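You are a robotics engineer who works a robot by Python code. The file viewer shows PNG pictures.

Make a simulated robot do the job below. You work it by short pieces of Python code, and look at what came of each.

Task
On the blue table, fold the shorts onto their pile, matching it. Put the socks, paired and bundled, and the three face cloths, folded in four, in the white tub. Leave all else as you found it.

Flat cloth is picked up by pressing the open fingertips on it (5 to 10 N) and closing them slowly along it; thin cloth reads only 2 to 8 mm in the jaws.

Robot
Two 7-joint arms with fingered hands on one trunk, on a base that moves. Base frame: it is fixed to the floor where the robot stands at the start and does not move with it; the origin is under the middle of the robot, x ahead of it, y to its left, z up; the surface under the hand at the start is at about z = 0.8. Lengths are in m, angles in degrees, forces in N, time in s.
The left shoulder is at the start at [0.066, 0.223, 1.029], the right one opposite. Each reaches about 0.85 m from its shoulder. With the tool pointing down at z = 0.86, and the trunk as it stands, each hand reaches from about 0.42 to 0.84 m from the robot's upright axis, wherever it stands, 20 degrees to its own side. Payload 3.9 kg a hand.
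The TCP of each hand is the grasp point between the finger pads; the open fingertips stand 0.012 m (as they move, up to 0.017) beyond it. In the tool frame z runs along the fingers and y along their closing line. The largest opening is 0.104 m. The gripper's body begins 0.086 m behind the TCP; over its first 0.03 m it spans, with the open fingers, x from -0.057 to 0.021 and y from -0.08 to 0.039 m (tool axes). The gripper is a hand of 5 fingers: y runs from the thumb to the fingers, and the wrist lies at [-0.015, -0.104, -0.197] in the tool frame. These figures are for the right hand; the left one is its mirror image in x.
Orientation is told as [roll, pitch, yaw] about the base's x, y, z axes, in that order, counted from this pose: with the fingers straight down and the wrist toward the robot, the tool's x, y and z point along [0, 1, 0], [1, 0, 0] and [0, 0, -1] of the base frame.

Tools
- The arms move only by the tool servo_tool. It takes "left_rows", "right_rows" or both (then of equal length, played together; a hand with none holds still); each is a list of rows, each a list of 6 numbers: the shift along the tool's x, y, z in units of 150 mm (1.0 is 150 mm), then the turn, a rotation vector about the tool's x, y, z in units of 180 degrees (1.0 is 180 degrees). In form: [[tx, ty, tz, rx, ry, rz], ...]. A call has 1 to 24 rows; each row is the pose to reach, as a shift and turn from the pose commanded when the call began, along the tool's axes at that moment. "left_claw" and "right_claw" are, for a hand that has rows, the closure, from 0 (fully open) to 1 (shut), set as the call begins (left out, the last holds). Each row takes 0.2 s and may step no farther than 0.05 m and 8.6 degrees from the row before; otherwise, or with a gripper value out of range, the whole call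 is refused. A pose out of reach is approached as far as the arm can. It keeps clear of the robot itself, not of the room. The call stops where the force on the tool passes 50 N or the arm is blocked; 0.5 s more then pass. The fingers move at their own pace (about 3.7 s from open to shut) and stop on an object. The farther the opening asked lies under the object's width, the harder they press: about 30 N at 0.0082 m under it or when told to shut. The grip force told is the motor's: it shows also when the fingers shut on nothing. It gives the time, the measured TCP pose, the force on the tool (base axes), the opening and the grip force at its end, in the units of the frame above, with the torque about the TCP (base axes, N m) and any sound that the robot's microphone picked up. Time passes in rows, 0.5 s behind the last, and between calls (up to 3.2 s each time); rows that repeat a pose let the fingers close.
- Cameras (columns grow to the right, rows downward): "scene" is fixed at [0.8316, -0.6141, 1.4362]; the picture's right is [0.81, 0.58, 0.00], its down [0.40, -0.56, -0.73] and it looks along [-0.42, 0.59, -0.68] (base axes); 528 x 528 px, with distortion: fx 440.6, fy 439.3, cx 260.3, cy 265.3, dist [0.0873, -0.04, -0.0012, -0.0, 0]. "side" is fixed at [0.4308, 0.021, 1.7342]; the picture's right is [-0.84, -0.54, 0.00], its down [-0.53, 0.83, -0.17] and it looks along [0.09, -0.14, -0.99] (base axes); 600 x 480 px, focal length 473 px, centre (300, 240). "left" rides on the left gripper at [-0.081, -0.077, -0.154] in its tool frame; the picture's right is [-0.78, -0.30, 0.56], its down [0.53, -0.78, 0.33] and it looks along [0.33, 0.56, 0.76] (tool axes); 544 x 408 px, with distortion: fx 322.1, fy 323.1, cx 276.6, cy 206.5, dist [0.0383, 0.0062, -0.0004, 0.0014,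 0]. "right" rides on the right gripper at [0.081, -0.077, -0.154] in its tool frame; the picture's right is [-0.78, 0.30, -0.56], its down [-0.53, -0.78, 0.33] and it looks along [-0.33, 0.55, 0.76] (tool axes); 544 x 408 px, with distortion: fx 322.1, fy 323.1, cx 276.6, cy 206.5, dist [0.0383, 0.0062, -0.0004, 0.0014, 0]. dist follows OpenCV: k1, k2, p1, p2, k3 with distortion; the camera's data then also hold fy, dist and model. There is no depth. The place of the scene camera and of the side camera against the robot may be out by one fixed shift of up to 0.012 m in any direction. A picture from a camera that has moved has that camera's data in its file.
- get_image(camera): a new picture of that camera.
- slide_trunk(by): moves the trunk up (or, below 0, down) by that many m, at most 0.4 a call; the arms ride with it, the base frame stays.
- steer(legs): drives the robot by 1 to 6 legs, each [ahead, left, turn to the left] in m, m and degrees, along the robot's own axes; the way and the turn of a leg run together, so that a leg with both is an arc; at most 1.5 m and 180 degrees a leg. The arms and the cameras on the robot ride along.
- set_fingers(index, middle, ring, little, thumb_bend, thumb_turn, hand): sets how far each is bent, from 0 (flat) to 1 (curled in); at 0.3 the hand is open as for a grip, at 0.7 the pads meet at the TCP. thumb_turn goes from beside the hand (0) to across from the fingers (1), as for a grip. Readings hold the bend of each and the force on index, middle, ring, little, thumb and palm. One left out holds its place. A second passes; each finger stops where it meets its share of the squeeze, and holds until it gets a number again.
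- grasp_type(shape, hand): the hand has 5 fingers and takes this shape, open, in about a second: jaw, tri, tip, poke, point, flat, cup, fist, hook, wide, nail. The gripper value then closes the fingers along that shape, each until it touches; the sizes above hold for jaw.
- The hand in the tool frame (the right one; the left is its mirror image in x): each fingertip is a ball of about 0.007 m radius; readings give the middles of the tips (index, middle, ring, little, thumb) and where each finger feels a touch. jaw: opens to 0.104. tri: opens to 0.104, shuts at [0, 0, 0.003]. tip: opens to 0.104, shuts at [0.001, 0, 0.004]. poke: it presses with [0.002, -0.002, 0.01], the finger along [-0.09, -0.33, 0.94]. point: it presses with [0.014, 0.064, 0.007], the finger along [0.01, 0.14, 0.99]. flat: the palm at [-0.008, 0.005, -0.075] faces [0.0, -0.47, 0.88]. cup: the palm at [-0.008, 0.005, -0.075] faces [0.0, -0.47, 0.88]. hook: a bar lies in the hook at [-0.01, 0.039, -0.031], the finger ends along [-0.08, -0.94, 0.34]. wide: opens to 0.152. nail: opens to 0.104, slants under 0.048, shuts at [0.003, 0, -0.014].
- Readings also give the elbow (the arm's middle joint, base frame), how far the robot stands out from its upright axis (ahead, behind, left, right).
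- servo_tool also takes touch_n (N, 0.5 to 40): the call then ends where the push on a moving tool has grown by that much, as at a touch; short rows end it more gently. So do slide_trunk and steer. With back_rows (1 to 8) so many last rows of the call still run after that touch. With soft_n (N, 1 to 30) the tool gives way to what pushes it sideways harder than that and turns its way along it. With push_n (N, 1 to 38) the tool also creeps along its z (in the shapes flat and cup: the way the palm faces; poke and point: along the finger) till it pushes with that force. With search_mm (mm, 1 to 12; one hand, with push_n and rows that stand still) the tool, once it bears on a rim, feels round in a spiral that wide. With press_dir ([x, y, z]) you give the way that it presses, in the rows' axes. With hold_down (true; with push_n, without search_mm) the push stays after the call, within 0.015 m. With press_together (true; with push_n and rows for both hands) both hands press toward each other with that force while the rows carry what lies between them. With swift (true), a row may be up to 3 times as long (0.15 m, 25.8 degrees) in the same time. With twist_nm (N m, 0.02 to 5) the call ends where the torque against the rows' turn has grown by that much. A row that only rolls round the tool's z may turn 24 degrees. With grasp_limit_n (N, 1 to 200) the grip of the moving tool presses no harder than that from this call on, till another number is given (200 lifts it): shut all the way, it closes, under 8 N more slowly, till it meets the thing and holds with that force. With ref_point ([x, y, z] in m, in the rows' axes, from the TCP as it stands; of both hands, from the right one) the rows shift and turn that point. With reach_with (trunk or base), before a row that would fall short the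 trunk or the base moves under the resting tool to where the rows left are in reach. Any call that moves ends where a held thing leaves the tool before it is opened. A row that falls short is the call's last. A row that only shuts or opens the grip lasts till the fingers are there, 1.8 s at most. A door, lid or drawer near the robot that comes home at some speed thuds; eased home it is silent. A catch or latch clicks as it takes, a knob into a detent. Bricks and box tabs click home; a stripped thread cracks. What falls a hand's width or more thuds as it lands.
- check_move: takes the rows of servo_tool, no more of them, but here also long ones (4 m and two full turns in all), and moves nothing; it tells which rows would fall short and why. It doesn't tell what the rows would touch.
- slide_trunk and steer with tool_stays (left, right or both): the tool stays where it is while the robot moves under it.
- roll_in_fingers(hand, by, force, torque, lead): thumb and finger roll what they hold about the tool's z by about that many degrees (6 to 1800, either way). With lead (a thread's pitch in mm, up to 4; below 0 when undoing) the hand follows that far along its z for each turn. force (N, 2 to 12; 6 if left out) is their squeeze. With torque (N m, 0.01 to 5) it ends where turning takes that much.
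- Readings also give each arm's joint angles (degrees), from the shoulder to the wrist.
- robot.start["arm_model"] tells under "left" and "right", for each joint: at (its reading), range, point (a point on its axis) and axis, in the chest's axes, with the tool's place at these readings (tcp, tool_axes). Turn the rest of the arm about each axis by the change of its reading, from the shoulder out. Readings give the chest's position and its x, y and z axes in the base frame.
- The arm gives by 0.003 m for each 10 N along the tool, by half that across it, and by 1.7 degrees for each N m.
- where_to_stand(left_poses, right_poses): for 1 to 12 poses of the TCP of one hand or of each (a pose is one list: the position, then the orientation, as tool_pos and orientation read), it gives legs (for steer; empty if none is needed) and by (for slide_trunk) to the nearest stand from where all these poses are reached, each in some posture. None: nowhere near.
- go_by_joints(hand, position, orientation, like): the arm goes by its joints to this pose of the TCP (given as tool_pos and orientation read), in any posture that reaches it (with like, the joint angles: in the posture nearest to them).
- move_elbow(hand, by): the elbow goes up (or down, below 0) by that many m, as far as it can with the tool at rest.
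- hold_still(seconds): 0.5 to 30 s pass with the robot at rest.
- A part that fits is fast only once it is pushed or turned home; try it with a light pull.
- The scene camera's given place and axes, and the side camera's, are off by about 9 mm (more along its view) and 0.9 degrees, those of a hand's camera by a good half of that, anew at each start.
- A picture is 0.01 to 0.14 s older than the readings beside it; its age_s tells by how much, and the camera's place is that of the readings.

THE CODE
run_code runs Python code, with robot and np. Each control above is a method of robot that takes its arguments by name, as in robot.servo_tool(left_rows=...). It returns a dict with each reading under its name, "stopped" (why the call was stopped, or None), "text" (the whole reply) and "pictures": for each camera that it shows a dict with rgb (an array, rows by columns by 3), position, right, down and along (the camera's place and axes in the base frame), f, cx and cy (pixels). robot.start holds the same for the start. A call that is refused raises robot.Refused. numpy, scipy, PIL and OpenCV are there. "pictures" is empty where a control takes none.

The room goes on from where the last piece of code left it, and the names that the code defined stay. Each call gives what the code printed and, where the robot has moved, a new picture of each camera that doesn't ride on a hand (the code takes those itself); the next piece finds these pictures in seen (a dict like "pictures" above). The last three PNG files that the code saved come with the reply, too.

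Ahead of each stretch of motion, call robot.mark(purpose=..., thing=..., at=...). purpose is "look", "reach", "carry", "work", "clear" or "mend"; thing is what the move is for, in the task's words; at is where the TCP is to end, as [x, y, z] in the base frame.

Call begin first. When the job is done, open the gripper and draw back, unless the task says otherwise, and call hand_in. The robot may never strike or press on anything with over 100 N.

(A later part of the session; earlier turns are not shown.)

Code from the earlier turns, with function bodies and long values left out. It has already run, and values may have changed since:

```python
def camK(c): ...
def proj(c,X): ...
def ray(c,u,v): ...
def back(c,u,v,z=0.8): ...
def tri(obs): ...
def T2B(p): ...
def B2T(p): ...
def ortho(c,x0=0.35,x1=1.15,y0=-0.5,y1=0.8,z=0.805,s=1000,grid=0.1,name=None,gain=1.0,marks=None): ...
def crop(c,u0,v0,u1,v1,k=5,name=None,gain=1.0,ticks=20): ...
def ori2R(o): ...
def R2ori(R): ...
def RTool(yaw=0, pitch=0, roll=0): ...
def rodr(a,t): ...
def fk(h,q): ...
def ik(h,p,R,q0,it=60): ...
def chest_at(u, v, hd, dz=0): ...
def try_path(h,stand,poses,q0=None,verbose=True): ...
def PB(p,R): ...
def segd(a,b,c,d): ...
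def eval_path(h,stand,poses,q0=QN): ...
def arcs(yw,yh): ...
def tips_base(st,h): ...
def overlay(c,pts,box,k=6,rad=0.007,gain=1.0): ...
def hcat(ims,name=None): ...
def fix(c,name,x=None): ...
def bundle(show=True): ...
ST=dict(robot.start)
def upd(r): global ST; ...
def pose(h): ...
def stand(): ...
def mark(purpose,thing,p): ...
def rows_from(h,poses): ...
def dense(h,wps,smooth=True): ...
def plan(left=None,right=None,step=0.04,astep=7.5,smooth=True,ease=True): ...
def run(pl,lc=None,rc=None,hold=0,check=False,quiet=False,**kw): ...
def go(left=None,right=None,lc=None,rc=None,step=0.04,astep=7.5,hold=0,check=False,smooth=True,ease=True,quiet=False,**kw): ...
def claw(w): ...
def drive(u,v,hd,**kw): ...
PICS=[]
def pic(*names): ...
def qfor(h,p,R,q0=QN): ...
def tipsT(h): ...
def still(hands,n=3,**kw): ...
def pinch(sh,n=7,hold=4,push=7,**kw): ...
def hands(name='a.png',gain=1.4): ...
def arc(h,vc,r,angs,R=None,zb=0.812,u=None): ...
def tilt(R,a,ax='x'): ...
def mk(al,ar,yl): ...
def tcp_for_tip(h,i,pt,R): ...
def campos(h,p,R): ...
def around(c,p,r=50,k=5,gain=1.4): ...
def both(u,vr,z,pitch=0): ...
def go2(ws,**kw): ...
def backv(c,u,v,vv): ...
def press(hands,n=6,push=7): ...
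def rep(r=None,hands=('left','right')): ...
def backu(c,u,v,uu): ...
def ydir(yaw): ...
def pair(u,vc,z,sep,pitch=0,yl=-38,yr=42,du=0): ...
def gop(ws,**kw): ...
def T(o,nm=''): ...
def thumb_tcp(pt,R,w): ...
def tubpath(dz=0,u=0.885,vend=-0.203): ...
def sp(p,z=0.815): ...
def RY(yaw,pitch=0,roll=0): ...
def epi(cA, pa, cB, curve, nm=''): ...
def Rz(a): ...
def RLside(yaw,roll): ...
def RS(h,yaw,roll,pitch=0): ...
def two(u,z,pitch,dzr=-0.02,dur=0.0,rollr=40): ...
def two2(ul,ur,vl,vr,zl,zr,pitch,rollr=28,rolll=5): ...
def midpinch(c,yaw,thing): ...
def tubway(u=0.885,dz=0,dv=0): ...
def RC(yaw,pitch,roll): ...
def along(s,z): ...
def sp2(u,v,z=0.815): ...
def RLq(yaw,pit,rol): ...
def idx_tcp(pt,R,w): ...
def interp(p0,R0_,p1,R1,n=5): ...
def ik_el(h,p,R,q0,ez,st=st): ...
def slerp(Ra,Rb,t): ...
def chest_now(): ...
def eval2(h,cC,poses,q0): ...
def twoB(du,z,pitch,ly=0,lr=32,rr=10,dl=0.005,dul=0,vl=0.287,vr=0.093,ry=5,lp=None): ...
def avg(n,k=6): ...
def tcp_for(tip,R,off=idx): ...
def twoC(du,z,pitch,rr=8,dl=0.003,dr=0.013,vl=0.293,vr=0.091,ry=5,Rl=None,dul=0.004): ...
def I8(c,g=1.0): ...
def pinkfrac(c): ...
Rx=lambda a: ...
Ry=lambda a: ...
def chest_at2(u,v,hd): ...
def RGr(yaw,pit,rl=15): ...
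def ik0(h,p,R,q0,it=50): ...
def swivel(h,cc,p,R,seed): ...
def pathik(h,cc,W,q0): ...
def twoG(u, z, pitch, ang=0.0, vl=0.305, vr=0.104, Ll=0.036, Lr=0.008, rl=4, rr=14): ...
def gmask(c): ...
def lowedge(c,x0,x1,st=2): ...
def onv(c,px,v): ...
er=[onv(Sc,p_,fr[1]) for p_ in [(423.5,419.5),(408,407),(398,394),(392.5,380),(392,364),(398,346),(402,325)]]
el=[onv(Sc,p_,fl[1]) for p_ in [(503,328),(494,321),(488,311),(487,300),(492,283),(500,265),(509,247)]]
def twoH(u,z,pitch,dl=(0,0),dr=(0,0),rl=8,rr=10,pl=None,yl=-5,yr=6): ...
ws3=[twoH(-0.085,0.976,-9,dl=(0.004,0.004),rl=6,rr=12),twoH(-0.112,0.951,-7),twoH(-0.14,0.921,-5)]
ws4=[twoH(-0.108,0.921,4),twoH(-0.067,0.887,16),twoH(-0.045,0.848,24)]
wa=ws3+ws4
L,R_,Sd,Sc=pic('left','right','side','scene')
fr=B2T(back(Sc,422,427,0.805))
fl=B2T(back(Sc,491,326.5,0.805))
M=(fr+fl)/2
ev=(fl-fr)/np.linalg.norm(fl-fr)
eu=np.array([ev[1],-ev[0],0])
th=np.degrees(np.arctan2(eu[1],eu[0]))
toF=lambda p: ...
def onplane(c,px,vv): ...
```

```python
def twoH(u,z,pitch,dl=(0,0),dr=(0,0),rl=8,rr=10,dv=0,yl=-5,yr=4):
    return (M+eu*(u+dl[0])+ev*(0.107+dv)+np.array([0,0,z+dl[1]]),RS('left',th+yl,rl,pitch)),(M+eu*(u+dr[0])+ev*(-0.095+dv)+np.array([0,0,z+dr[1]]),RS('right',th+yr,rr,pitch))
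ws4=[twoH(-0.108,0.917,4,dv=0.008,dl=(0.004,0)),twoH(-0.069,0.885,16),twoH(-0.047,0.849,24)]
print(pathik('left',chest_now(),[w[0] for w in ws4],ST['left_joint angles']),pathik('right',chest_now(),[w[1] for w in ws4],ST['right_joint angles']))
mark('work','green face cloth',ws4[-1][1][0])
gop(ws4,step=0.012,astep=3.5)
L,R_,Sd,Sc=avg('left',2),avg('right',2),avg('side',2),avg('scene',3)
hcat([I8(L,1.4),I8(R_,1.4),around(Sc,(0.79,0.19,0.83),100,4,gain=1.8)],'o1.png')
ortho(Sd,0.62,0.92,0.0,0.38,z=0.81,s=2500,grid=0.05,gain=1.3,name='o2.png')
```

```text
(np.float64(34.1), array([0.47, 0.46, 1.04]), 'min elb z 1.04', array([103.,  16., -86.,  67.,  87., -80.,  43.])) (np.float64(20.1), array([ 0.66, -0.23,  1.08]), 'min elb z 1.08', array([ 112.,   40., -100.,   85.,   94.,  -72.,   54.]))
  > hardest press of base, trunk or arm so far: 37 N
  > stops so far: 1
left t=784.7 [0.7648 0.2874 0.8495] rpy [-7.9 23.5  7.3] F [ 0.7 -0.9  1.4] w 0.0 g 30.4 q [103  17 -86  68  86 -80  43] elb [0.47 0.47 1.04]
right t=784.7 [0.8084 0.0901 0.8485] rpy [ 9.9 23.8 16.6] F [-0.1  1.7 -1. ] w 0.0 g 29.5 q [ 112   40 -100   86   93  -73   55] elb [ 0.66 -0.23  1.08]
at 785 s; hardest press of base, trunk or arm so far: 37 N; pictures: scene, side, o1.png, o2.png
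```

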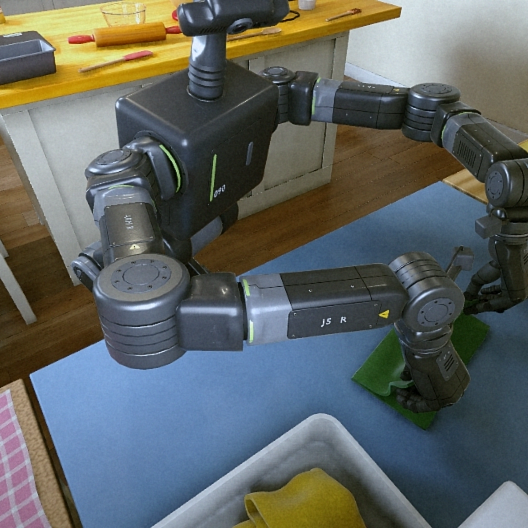

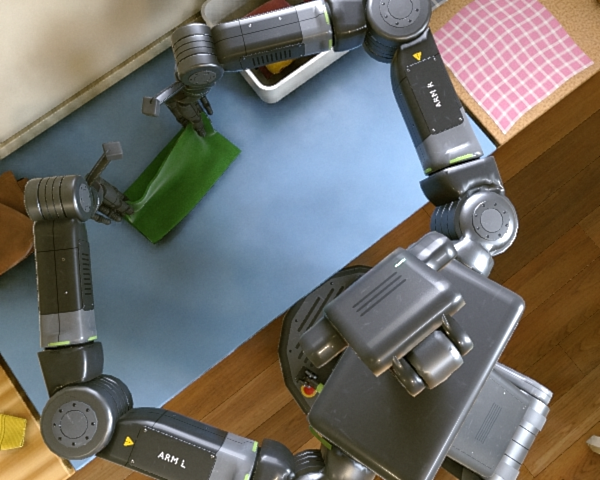

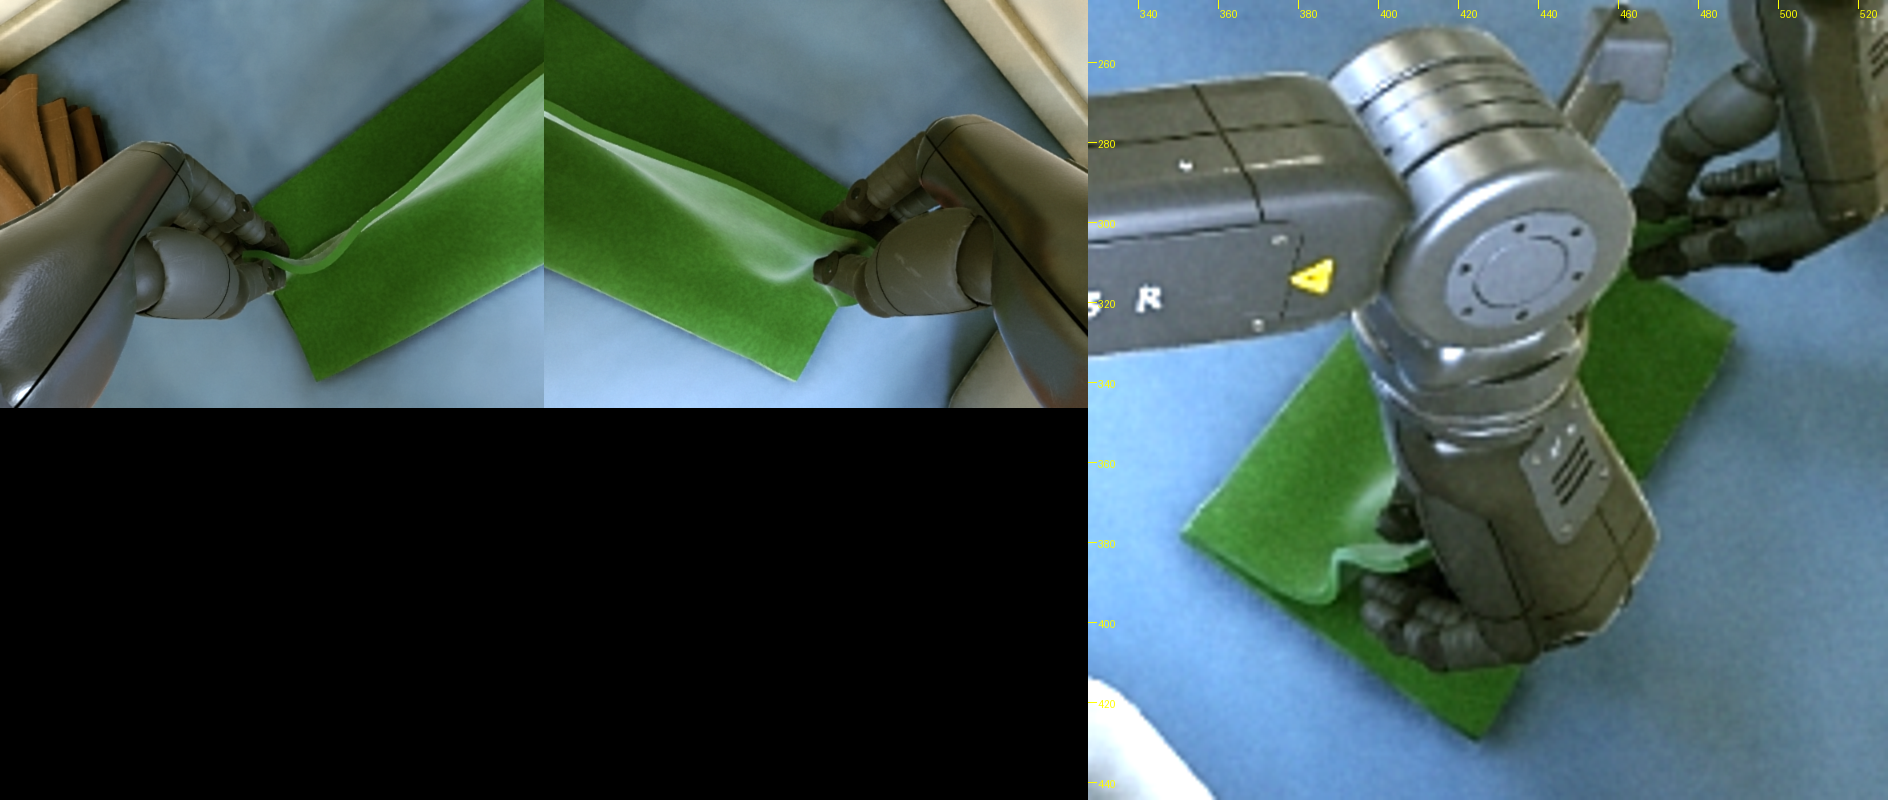

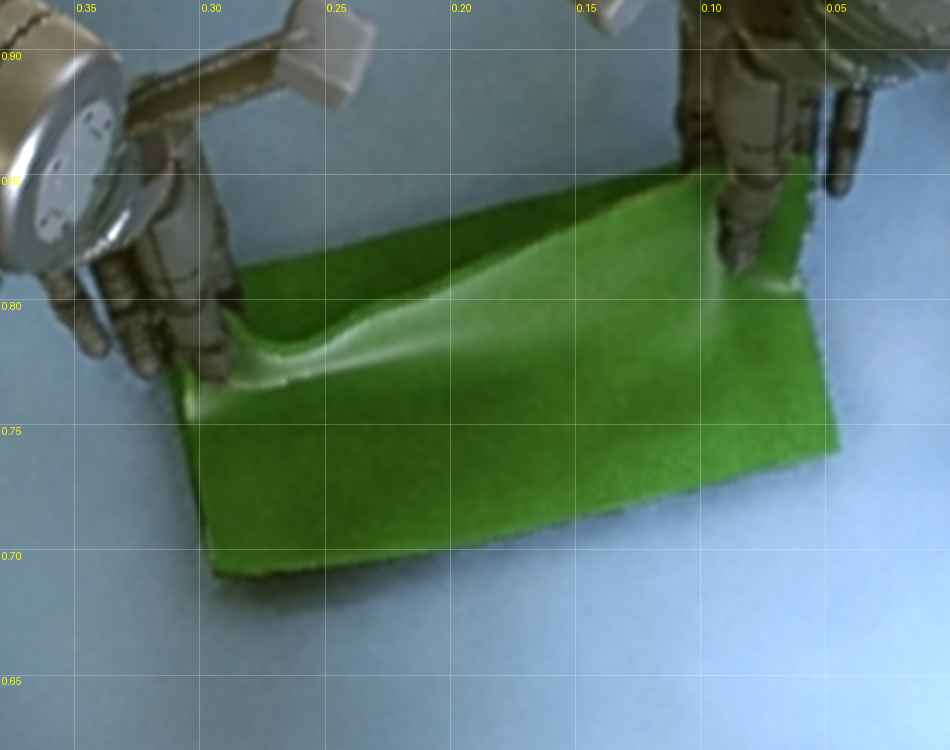

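```python
gop([twoH(-0.038,0.84,28,dl=(0.002,0),rl=5,rr=6)],step=0.007,astep=3,quiet=True)
mark('clear','green face cloth',M+eu*0.03+ev*-0.095+np.array([0,0,0.9]))
still(['left','right'],1,left_claw=claw(0.035),right_claw=claw(0.035))
ws=[twoH(-0.012,0.843,26,rl=5,rr=6),twoH(0.018,0.858,18,rl=5,rr=6),twoH(0.022,0.915,4,rl=8,rr=6,dl=(-0.02,0.015))]
print(pathik('left',chest_now(),[w[0] for w in ws],ST['left_joint angles']),pathik('right',chest_now(),[w[1] for w in ws],ST['right_joint angles']))
gop(ws,step=0.016,astep=4)
L,R_,Sd,Sc=avg('left',2),avg('right',2),avg('side',2),avg('scene',3)
hcat([I8(L,1.5),I8(R_,1.5),around(Sc,(0.79,0.19,0.83),100,4,gain=1.8)],'o1.png')
ortho(Sd,0.62,0.92,0.0,0.38,z=0.81,s=2500,grid=0.05,gain=1.4,name='o2.png')
```

```text
> hardest press of base, trunk or arm so far: 37 N
  > stops so far: 1
left t=786.9 [0.7745 0.2893 0.8394] rpy [-5.1 28.4  7.5] F [ 0.2 -0.3  1. ] w 0.0361 g 0.0 q [103  11 -87  56  88 -84  36] elb [0.49 0.43 1.04]
right t=786.9 [0.8166 0.0922 0.8402] rpy [ 6.3 28.1 16.7] F [ 0.6  1.1 -0.7] w 0.0353 g 0.1 q [ 111   35 -100   78   96  -77   49] elb [ 0.66 -0.2   1.08]
(np.float64(29.7), array([0.46, 0.48, 1.08]), 'min elb z 1.04', array([109.,  20., -85.,  73.,  78., -70.,  46.])) (np.float64(38.9), array([ 0.66, -0.22,  1.11]), 'min elb z 1.07', array([ 118.,   38., -100.,   85.,   80.,  -66.,   56.]))
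  > hardest press of base, trunk or arm so far: 37 N
  > stops so far: 1
left t=789.3 [0.8113 0.2986 0.9301] rpy [-8.3  3.9  7.7] F [ 0.4 -0.2  1. ] w 0.0361 g 0.0 q [110  20 -85  74  78 -70  47] elb [0.46 0.48 1.08]
right t=789.3 [0.8748 0.1048 0.9153] rpy [ 5.7  4.2 16.6] F [ 0.   0.9 -0.6] w 0.0353 g 0.0 q [ 119   38 -102   85   81  -66   56] elb [ 0.65 -0.22  1.11]
at 789 s; hardest press of base, trunk or arm so far: 37 N; pictures: scene, side, o1.png, o2.png
```

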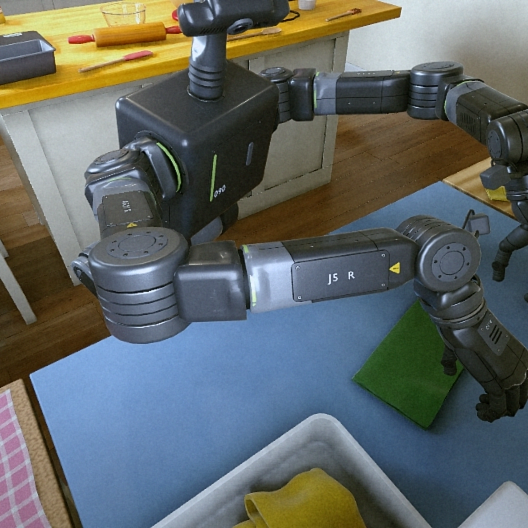

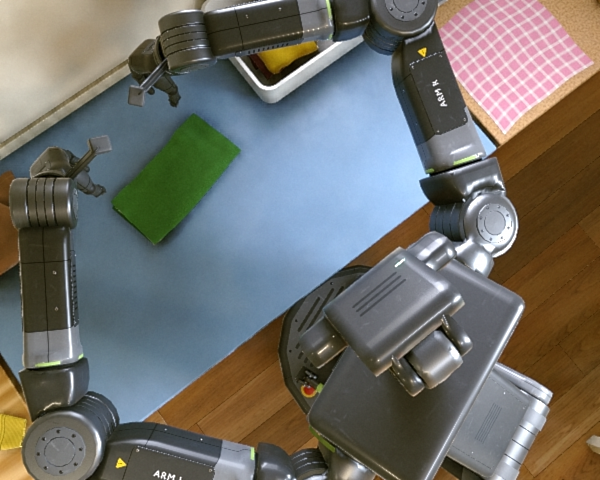

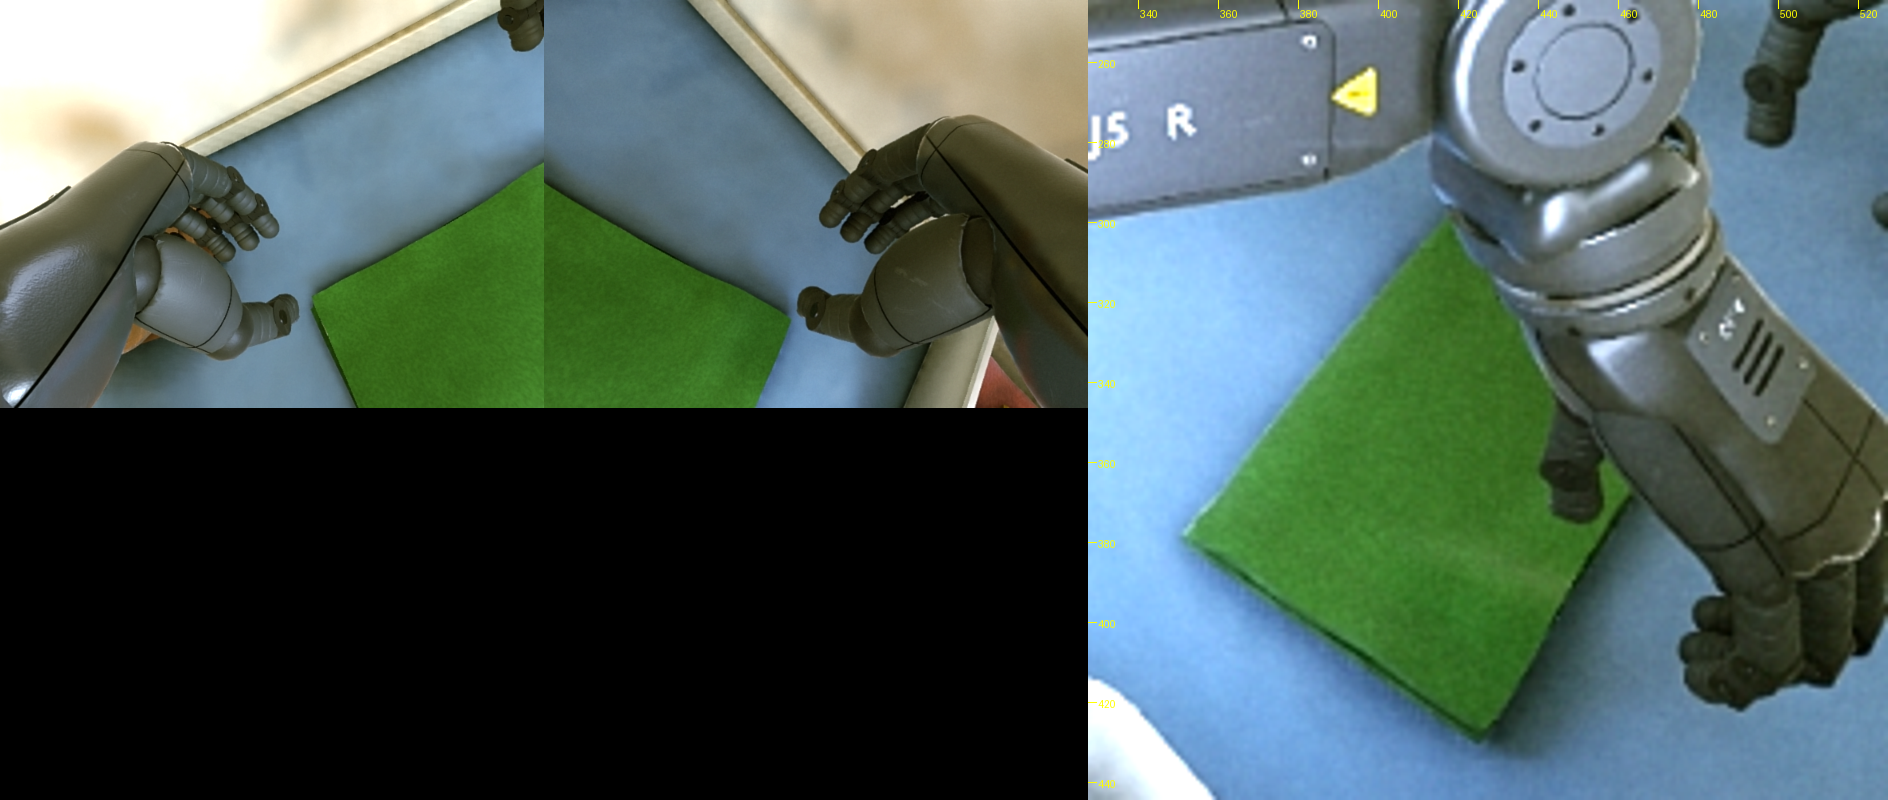

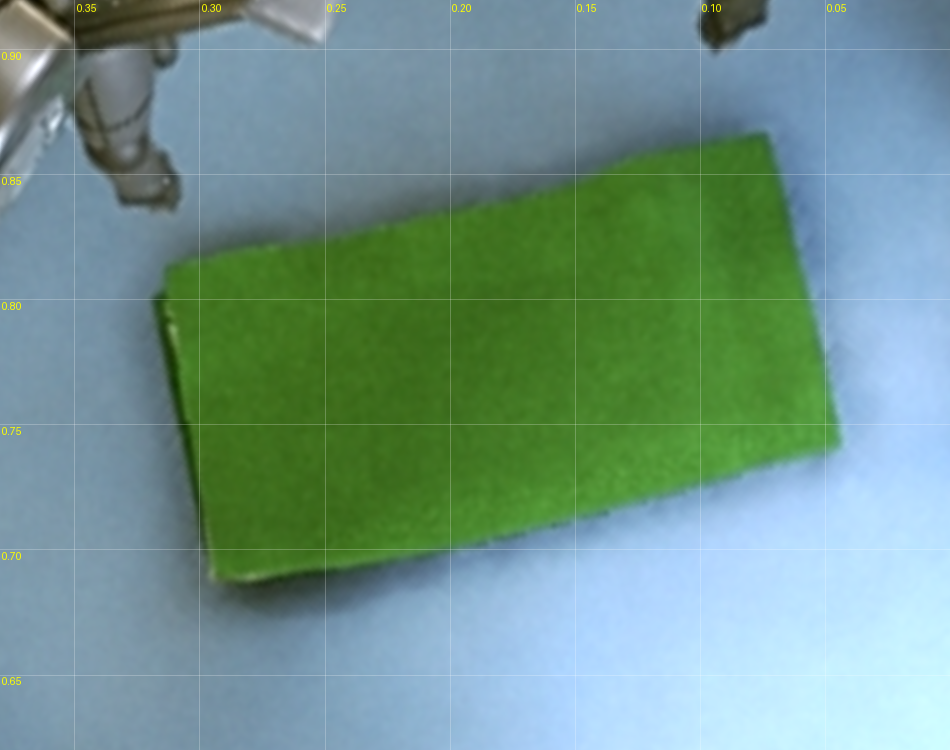

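```python
ids=[i for i in range(len(PICS)-1,0,-1) if PICS[i]['name']=='right'][:60]
print([(i,np.round(B2T(PICS[i]['position']),2).tolist()) for i in ids[::4]])
Sc=avg('scene',4)
crop(Sc,215,450,390,528,7,name='o1.png',gain=1.5)
```

```text
[(978, [0.8, 0.15, 1.07]), (963, [0.61, 0.12, 1.07]), (946, [0.75, 0.13, 1.17]), (930, [0.75, 0.02, 1.08]), (900, [0.67, -0.21, 1.17]), (873, [0.67, -0.21, 1.17]), (864, [0.67, -0.21, 1.17]), (848, [0.67, -0.12, 1.09]), (838, [0.8, -0.1, 1.0]), (821, [0.84, -0.06, 1.04]), (813, [0.84, -0.06, 1.04]), (805, [0.78, -0.1, 1.0]), (793, [0.79, -0.11, 1.04]), (783, [0.8, -0.1, 0.99]), (771, [0.72, 0.32, 1.06])]
at 789 s; hardest press of base, trunk or arm so far: 37 N; pictures: o1.png
```

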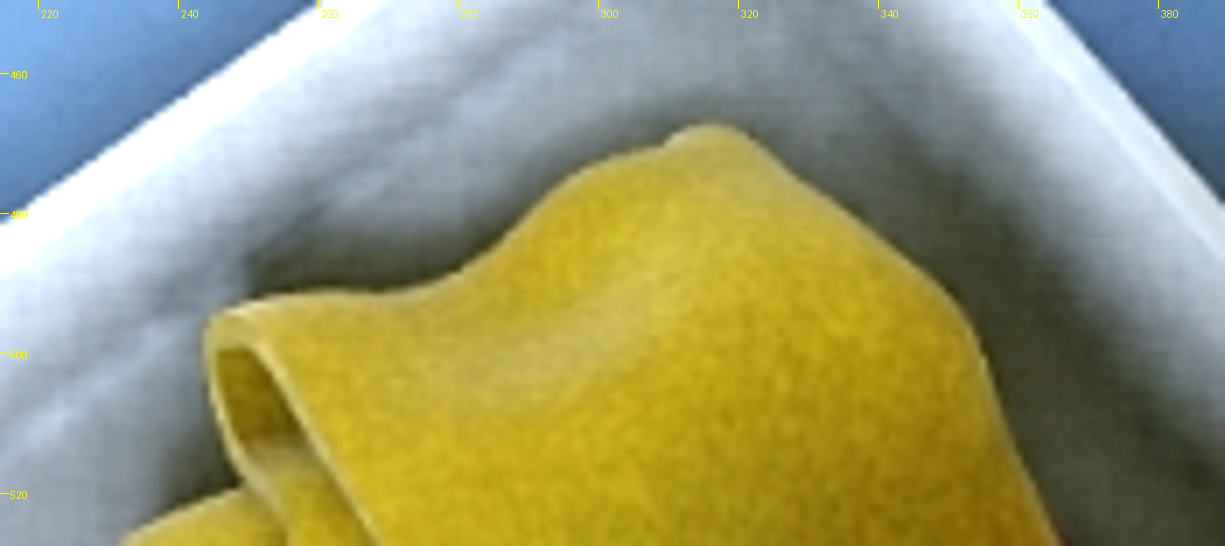

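```python
RP=RTool(4,-6)
WR=[((0.88,0.0,0.945),RTool(10,-2)),((0.884,-0.14,0.93),RP),((0.885,-0.183,0.897),RP)]
WL=[((0.775,0.335,0.945),RTool(-8,-6,-5)),((0.72,0.375,0.935),RTool(-26,-19)),((0.69,0.39,0.92),RTool(-35,-25))]
W2=[((0.879,-0.183,0.884),RP),((0.868,-0.183,0.871),RP),((0.856,-0.183,0.857),RP)]
print(pathik('right',chest_now(),WR+W2,ST['right_joint angles']))
mark('work','yellow face cloth',W2[-1][0])
go(left=WL,right=WR,rc=claw(0.004),step=0.035)
R_,Sd=avg('right',2),avg('side',2)
print(np.round(tipsT('right'),3))
hcat([I8(R_,1.6),crop(Sd,215,0,345,105,5,gain=1.3)],'o1.png')
```

```text
(np.float64(33.4), array([ 0.51, -0.42,  1.05]), 'min elb z 1.05', array([ 122.,   83., -111.,  111.,   59.,  -59.,   53.]))
  > hardest press of base, trunk or arm so far: 37 N
  > stops so far: 1
left t=792.0 [0.6899 0.39   0.9207] rpy [  0.3 -24.7 -35. ] F [0.4 0.  1.3] w 0.0361 g 0.0 q [ 90  60 -71 105 102 -40 -17] elb [0.27 0.6  1.  ]
right t=792.0 [ 0.8846 -0.1827  0.8959] rpy [ 0.3 -6.3  4. ] F [-0.3  0.9 -0.6] w 0.0038 g 0.1 q [ 121   78 -104  103   65  -62   47] elb [ 0.53 -0.4   1.06]
[[ 0.893 -0.177  0.893]
 [ 0.894 -0.193  0.893]
 [ 0.897 -0.209  0.896]
 [ 0.899 -0.225  0.911]
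 [ 0.875 -0.183  0.891]]
at 792 s; hardest press of base, trunk or arm so far: 37 N; pictures: scene, side, o1.png
```

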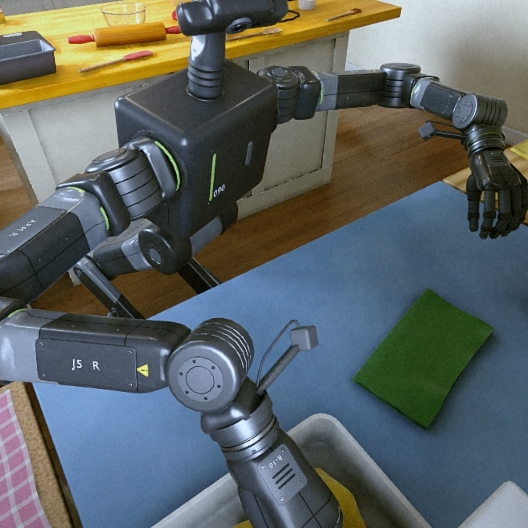

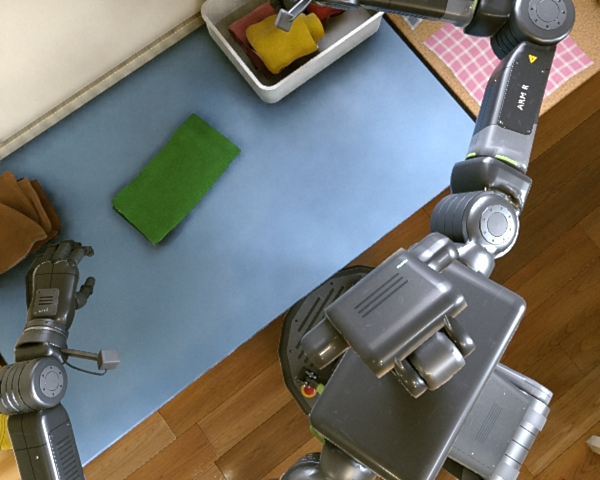

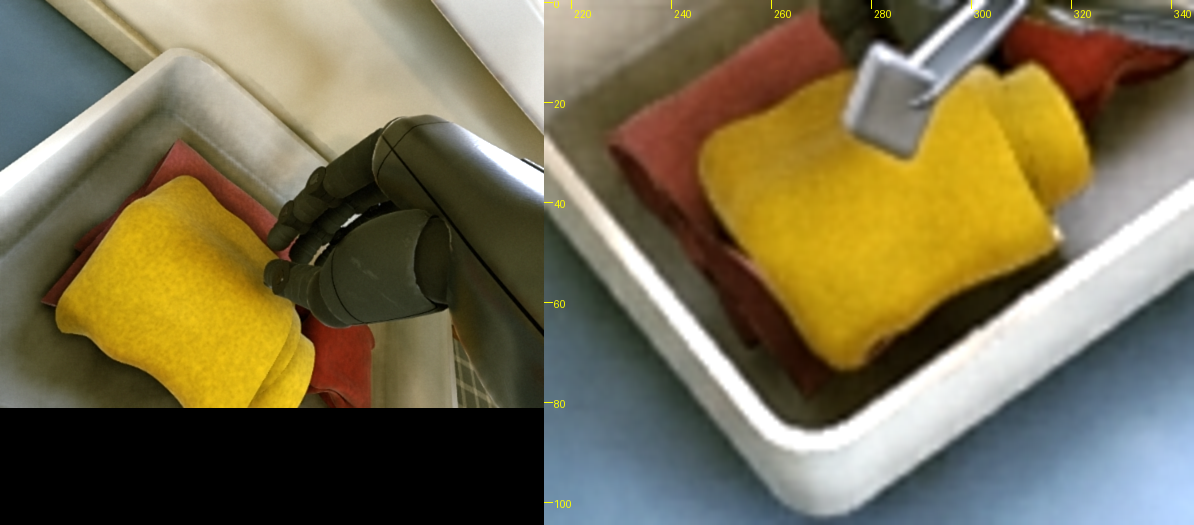

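```python
W2=[((0.880,-0.183,0.884),RP),((0.869,-0.183,0.870),RP),((0.859,-0.183,0.855),RP)]
go(right=W2,step=0.007)
R_,Sd=avg('right',2),avg('side',2)
hcat([I8(R_,1.6),crop(Sd,215,0,345,105,5,gain=1.3)],'o1.png')
```

```text
> hardest press of base, trunk or arm so far: 37 N
  > stops so far: 1
right t=794.0 [ 0.8591 -0.1828  0.8557] rpy [-0.1 -5.9  4. ] F [0.7 1.6 0.2] w 0.0049 g 0.1 q [ 117   82 -106  110   59  -60   52] elb [ 0.51 -0.41  1.04]
at 794 s; hardest press of base, trunk or arm so far: 37 N; pictures: scene, side, o1.png
```

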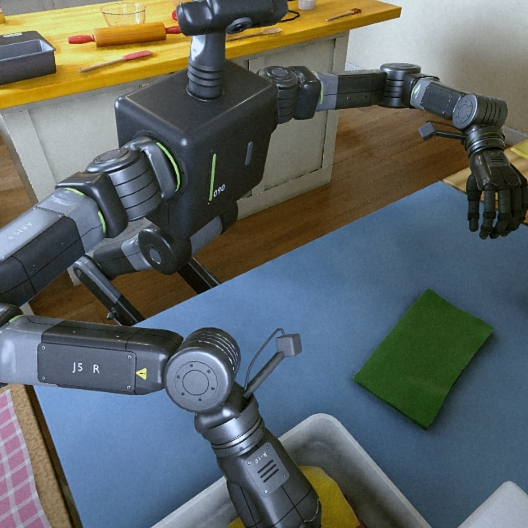

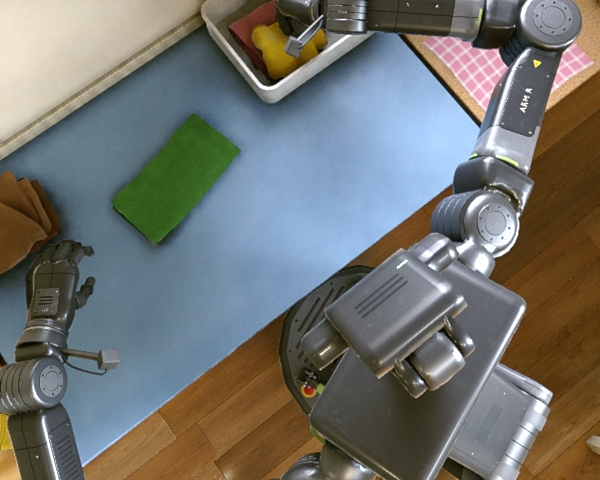

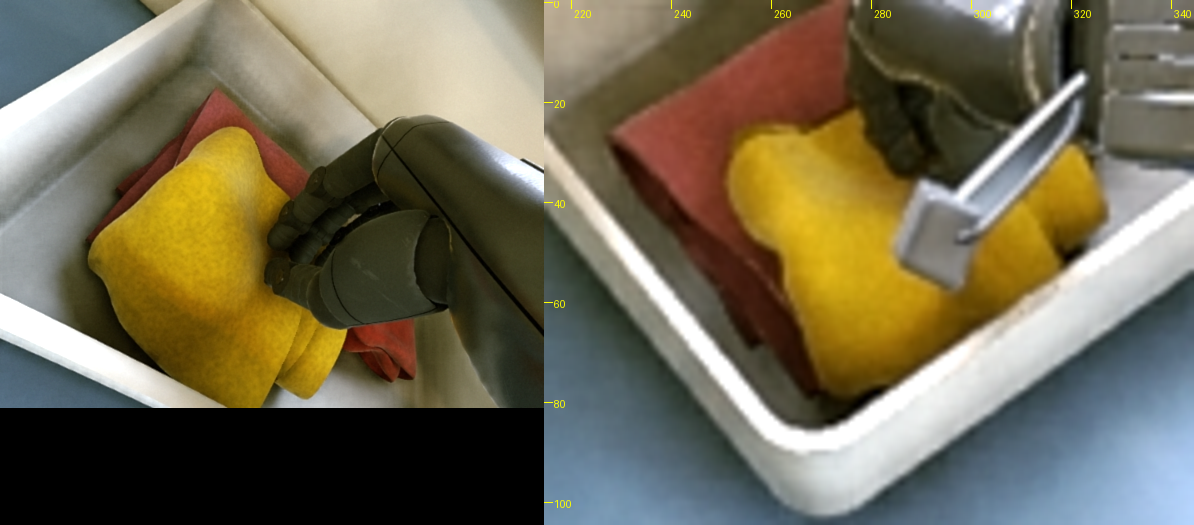

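```python
press(['right'],4,5)
p_,R0_=pose('right')
mark('work','yellow face cloth',p_+np.array([0.03,0,0]))
go(right=[(p_+np.array([0.03,0,0]),RP)],step=0.006,push_n=5)
R_,Sd=avg('right',2),avg('side',2)
hcat([I8(R_,1.6),crop(Sd,215,0,345,105,5,gain=1.3)],'o1.png')
```

```text
> hardest press of base, trunk or arm so far: 37 N
  > stops so far: 1
right t=795.4 [ 0.859  -0.1826  0.8516] rpy [-0.1 -6.   4.1] F [1.1 0.8 2.2] w 0.0042 g 0.1 q [ 117   82 -106  110   59  -59   53] elb [ 0.51 -0.41  1.04]
  > hardest press of base, trunk or arm so far: 37 N
  > stops so far: 1
right t=797.2 [ 0.8885 -0.1829  0.8497] rpy [ 0.  -5.7  3.6] F [-1.4  0.8  2.9] w 0.0053 g 0.1 q [ 115   78 -106  103   61  -57   51] elb [ 0.53 -0.4   1.05]
at 797 s; hardest press of base, trunk or arm so far: 37 N; pictures: scene, side, o1.png
```

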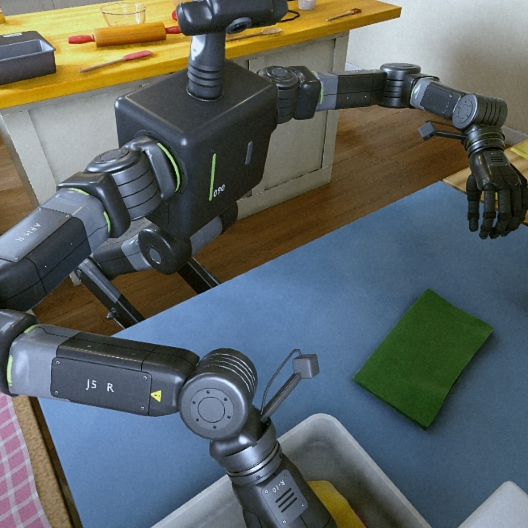

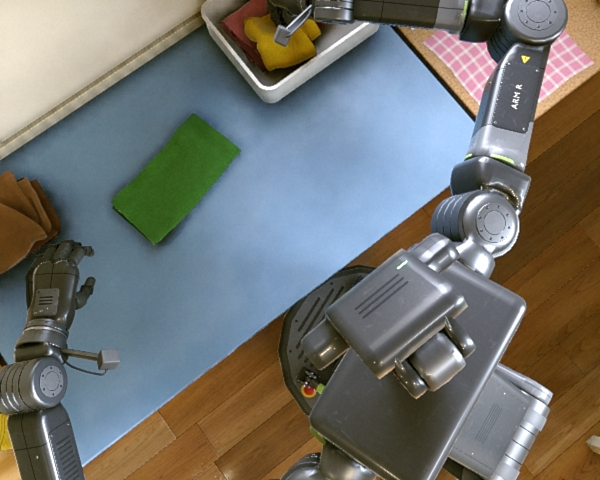

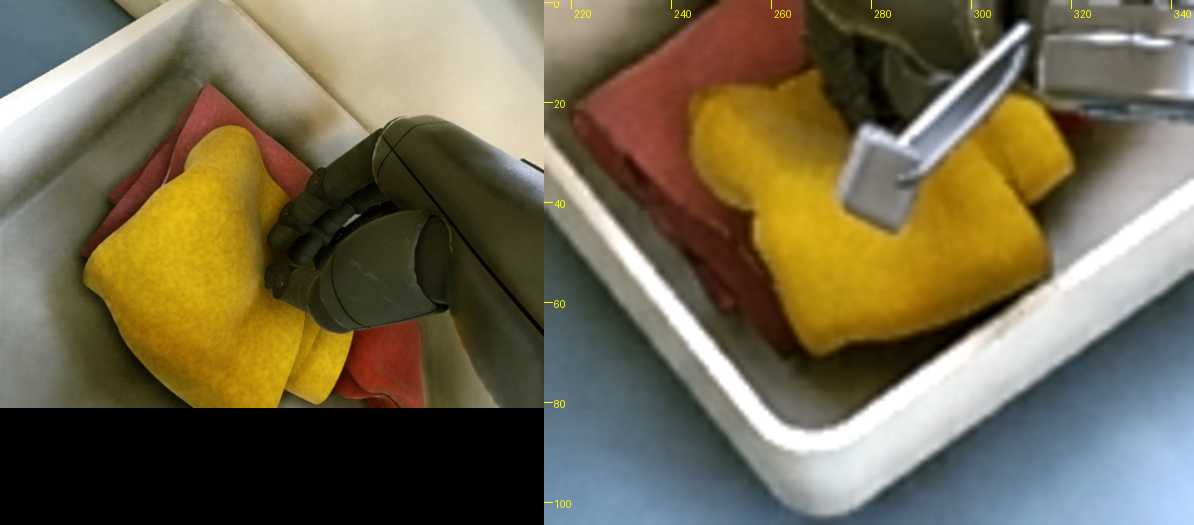

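```python
WR=[((0.888,-0.185,0.89),RP),((0.885,-0.22,0.935),RTool(45,-12)),((0.885,-0.245,0.945),RTool(80,-18))]
print(pathik('right',chest_now(),WR,ST['right_joint angles']))
mark('look','yellow face cloth',WR[-1][0])
go(right=WR,rc=claw(0.05),step=0.03)
R_,Sd,Sc=avg('right',3),avg('side',3),avg('scene',3)
hcat([I8(R_,1.5),crop(Sd,215,0,345,105,5,gain=1.3),crop(Sc,215,450,390,528,4,gain=1.5)],'o1.png')
```

```text
(np.float64(20.7), array([ 0.57, -0.37,  1.06]), 'min elb z 1.05', array([113.,  69., -95.,  45., 143., -89., -80.]))
  > hardest press of base, trunk or arm so far: 37 N
  > stops so far: 1
right t=800.4 [ 0.8863 -0.2459  0.9436] rpy [ -0.3 -18.   80.2] F [ 0.1  0.8 -0.4] w 0.0505 g 0.0 q [113  69 -93  46 142 -89 -80] elb [ 0.57 -0.37  1.06]
at 800 s; hardest press of base, trunk or arm so far: 37 N; pictures: scene, side, o1.png
```

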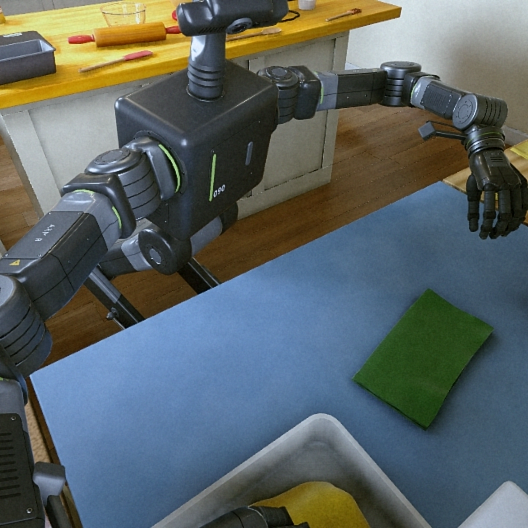

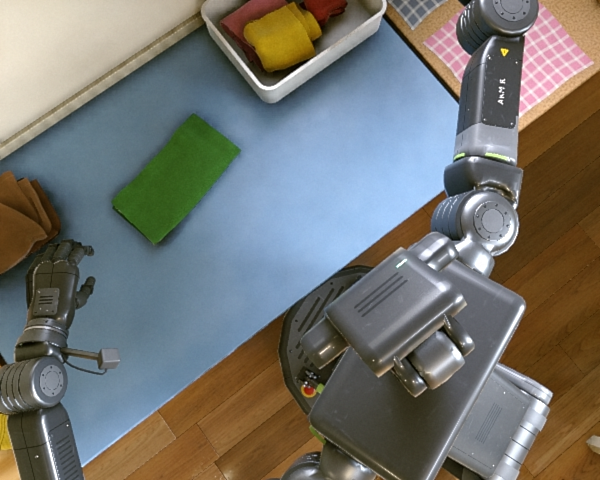

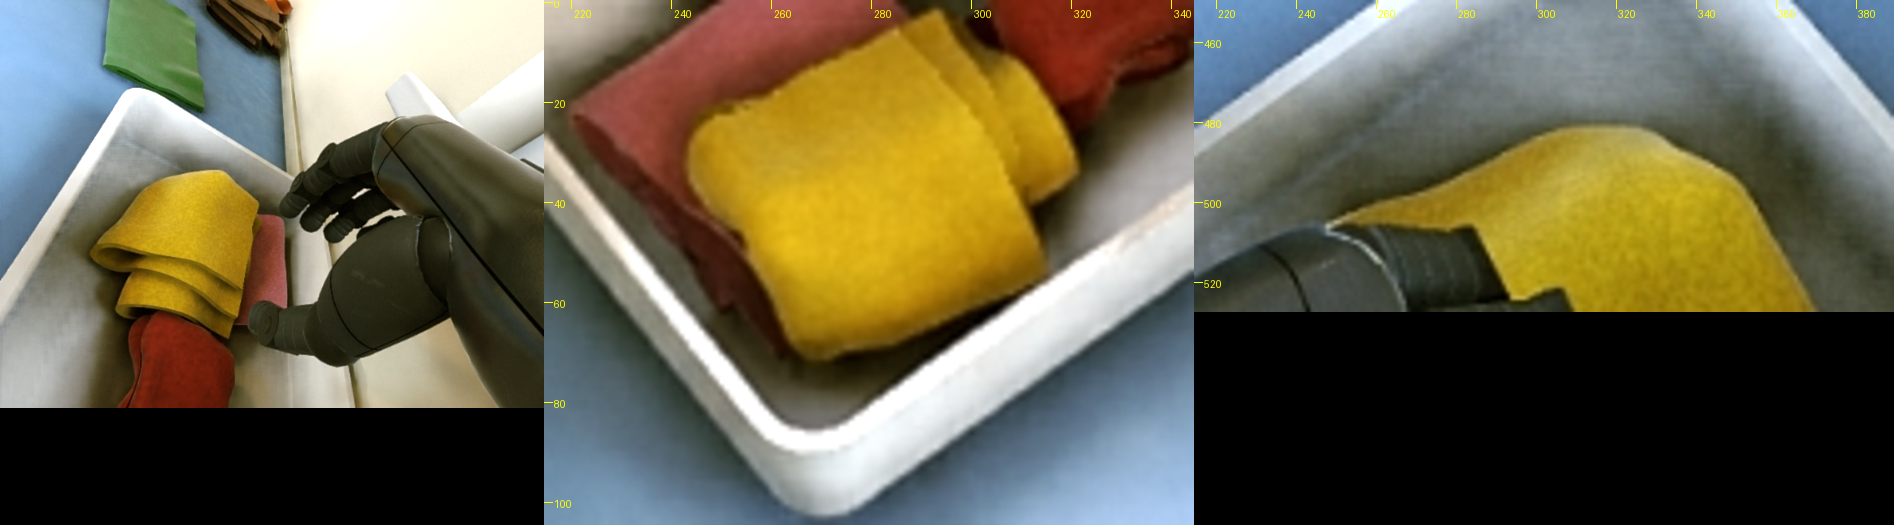

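```python
R_,Sd=avg('right',6),avg('side',5)
hcat([crop(R_,80,155,300,360,5,gain=1.5),ortho(Sd,0.77,1.02,-0.30,-0.05,z=0.845,s=3200,grid=0.05,gain=1.2)],'o1.png')
print(np.round(B2T(R_['position']),3))
```

```text
[ 0.792 -0.346  1.053]
at 800 s; hardest press of base, trunk or arm so far: 37 N; pictures: o1.png
```

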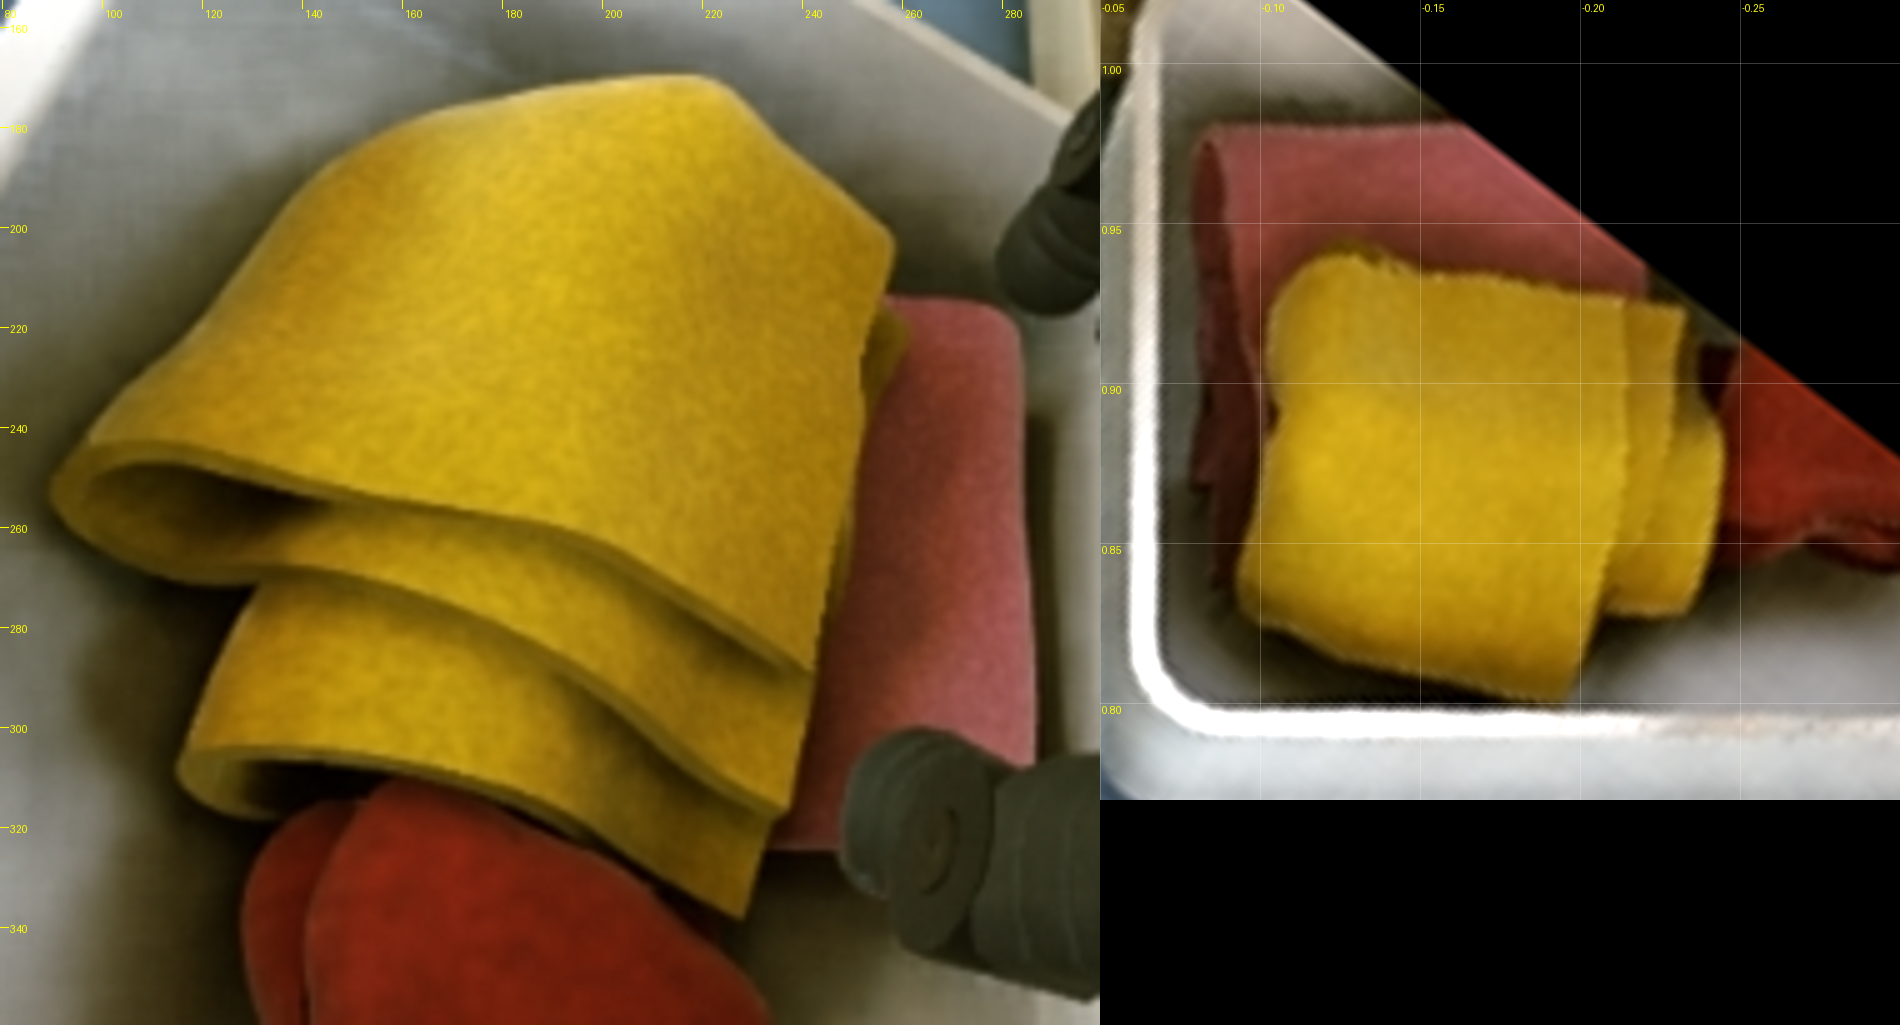

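```python
def so(u,v,z=0.845): return tuple(proj(Sd,T2B((u,v,z)))[0])
T([(R_,242,289),(Sd,*so(0.926,-0.213))],'top far');T([(R_,237,317),(Sd,*so(0.922,-0.233))],'inner far')
T([(R_,90,252),(Sd,*so(0.80,-0.193))],'upper crease');T([(R_,115,308),(Sd,*so(0.828,-0.232))],'lower crease')
top=[so(0.926,-0.213),so(0.90,-0.214),so(0.875,-0.214),so(0.85,-0.211),so(0.825,-0.205),so(0.805,-0.196)]
for px in [(220,276),(195,260),(170,255),(140,250),(112,243)]: epi(R_,px,Sd,top,'top'+str(px))
low=[so(0.90,-0.236),so(0.885,-0.244),so(0.86,-0.243),so(0.83,-0.236)]
for px in [(185,315),(160,306),(135,304)]: epi(R_,px,Sd,low,'low'+str(px))
print([np.round(B2T(back(R_,228,338,z)),3).tolist() for z in (0.82,0.83,0.84)])
fold=[so(0.94,-0.125),so(0.92,-0.112),so(0.89,-0.113),so(0.86,-0.11),so(0.84,-0.104)]
for px in [(255,202),(220,171),(180,176),(145,190)]: epi(R_,px,Sd,fold,'fold'+str(px))
```

```text
top far [ 0.921 -0.21   0.85 ] [[1.9, 0.1], [0.4, 0.7]]
inner far [ 0.92  -0.233  0.845] [[1.4, 0.1], [0.3, 0.5]]
upper crease [ 0.809 -0.204  0.82 ] [[3.2, -0.3], [0.8, 0.6]]
lower crease [ 0.836 -0.241  0.826] [[1.8, -0.3], [0.4, 0.3]]
top(220, 276) [ 0.895 -0.21   0.855] err 0.3 [292.6  13.7]
top(195, 260) [ 0.871 -0.208  0.86 ] err 0.0 [299.3  21.5]
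top(170, 255) [ 0.853 -0.208  0.855] err 0.3 [304.5  28.9]
top(140, 250) [ 0.834 -0.207  0.847] err 0.0 [309.8  38.5]
top(112, 243) [ 0.817 -0.203  0.837] err 0.0 [313.4  48.4]
low(185, 315) [ 0.877 -0.243  0.846] err 0.3 [311.   14.1]
low(160, 306) [ 0.858 -0.242  0.846] err 0.1 [316.2  20.9]
low(135, 304) [ 0.844 -0.241  0.838] err 0.1 [320.   28.2]
[[0.928, -0.239, 0.82], [0.922, -0.243, 0.83], [0.916, -0.248, 0.84]]
fold(255, 202) [ 0.923 -0.115  0.858] err 0.2 [247.4  28.6]
fold(220, 171) [ 0.877 -0.106  0.865] err 0.4 [257.3  45.2]
fold(180, 176) [ 0.849 -0.108  0.837] err 0.3 [267.3  62.7]
fold(145, 190) [ 0.84  -0.115  0.816] err 24.5 [268.2  64.9]
at 800 s; hardest press of base, trunk or arm so far: 37 N; pictures: none, as the robot has not moved
```

```python
RP=RTool(72,-3)
WR=[((0.868,-0.19,0.90),RTool(75,-8)),((0.862,-0.176,0.872),RP),((0.862,-0.176,0.8545),RP)]
print(pathik('right',chest_now(),WR+[((0.87,-0.203,0.854),RP)],ST['right_joint angles']))
mark('work','yellow face cloth',(0.87,-0.203,0.854))
go(right=WR,rc=claw(0.004),step=0.012)
go(right=[((0.869,-0.202,0.8545),RP)],step=0.006)
R_,Sd=avg('right',2),avg('side',3)
hcat([I8(R_,1.5),ortho(Sd,0.77,1.02,-0.30,-0.05,z=0.845,s=2400,grid=0.05,gain=1.2)],'o1.png')
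```

```text
(np.float64(23.9), array([ 0.55, -0.39,  1.05]), 'min elb z 1.05', array([ 111.,   74., -101.,   72.,  128.,  -68.,  -62.]))
  > hardest press of base, trunk or arm so far: 37 N
  > stops so far: 1
right t=803.2 [ 0.8611 -0.1752  0.8553] rpy [ 0.3 -3.1 72.2] F [-0.1  1.4  0.5] w 0.0042 g 0.1 q [ 112   74 -101   77  126  -65  -57] elb [ 0.55 -0.39  1.05]
  > hardest press of base, trunk or arm so far: 37 N
  > stops so far: 1
right t=804.8 [ 0.8695 -0.2021  0.8542] rpy [-0.2 -3.  71.7] F [-0.3  1.3  0.4] w 0.0042 g 0.0 q [ 111   74 -100   73  127  -68  -61] elb [ 0.55 -0.39  1.05]
at 805 s; hardest press of base, trunk or arm so far: 37 N; pictures: scene, side, o1.png
```

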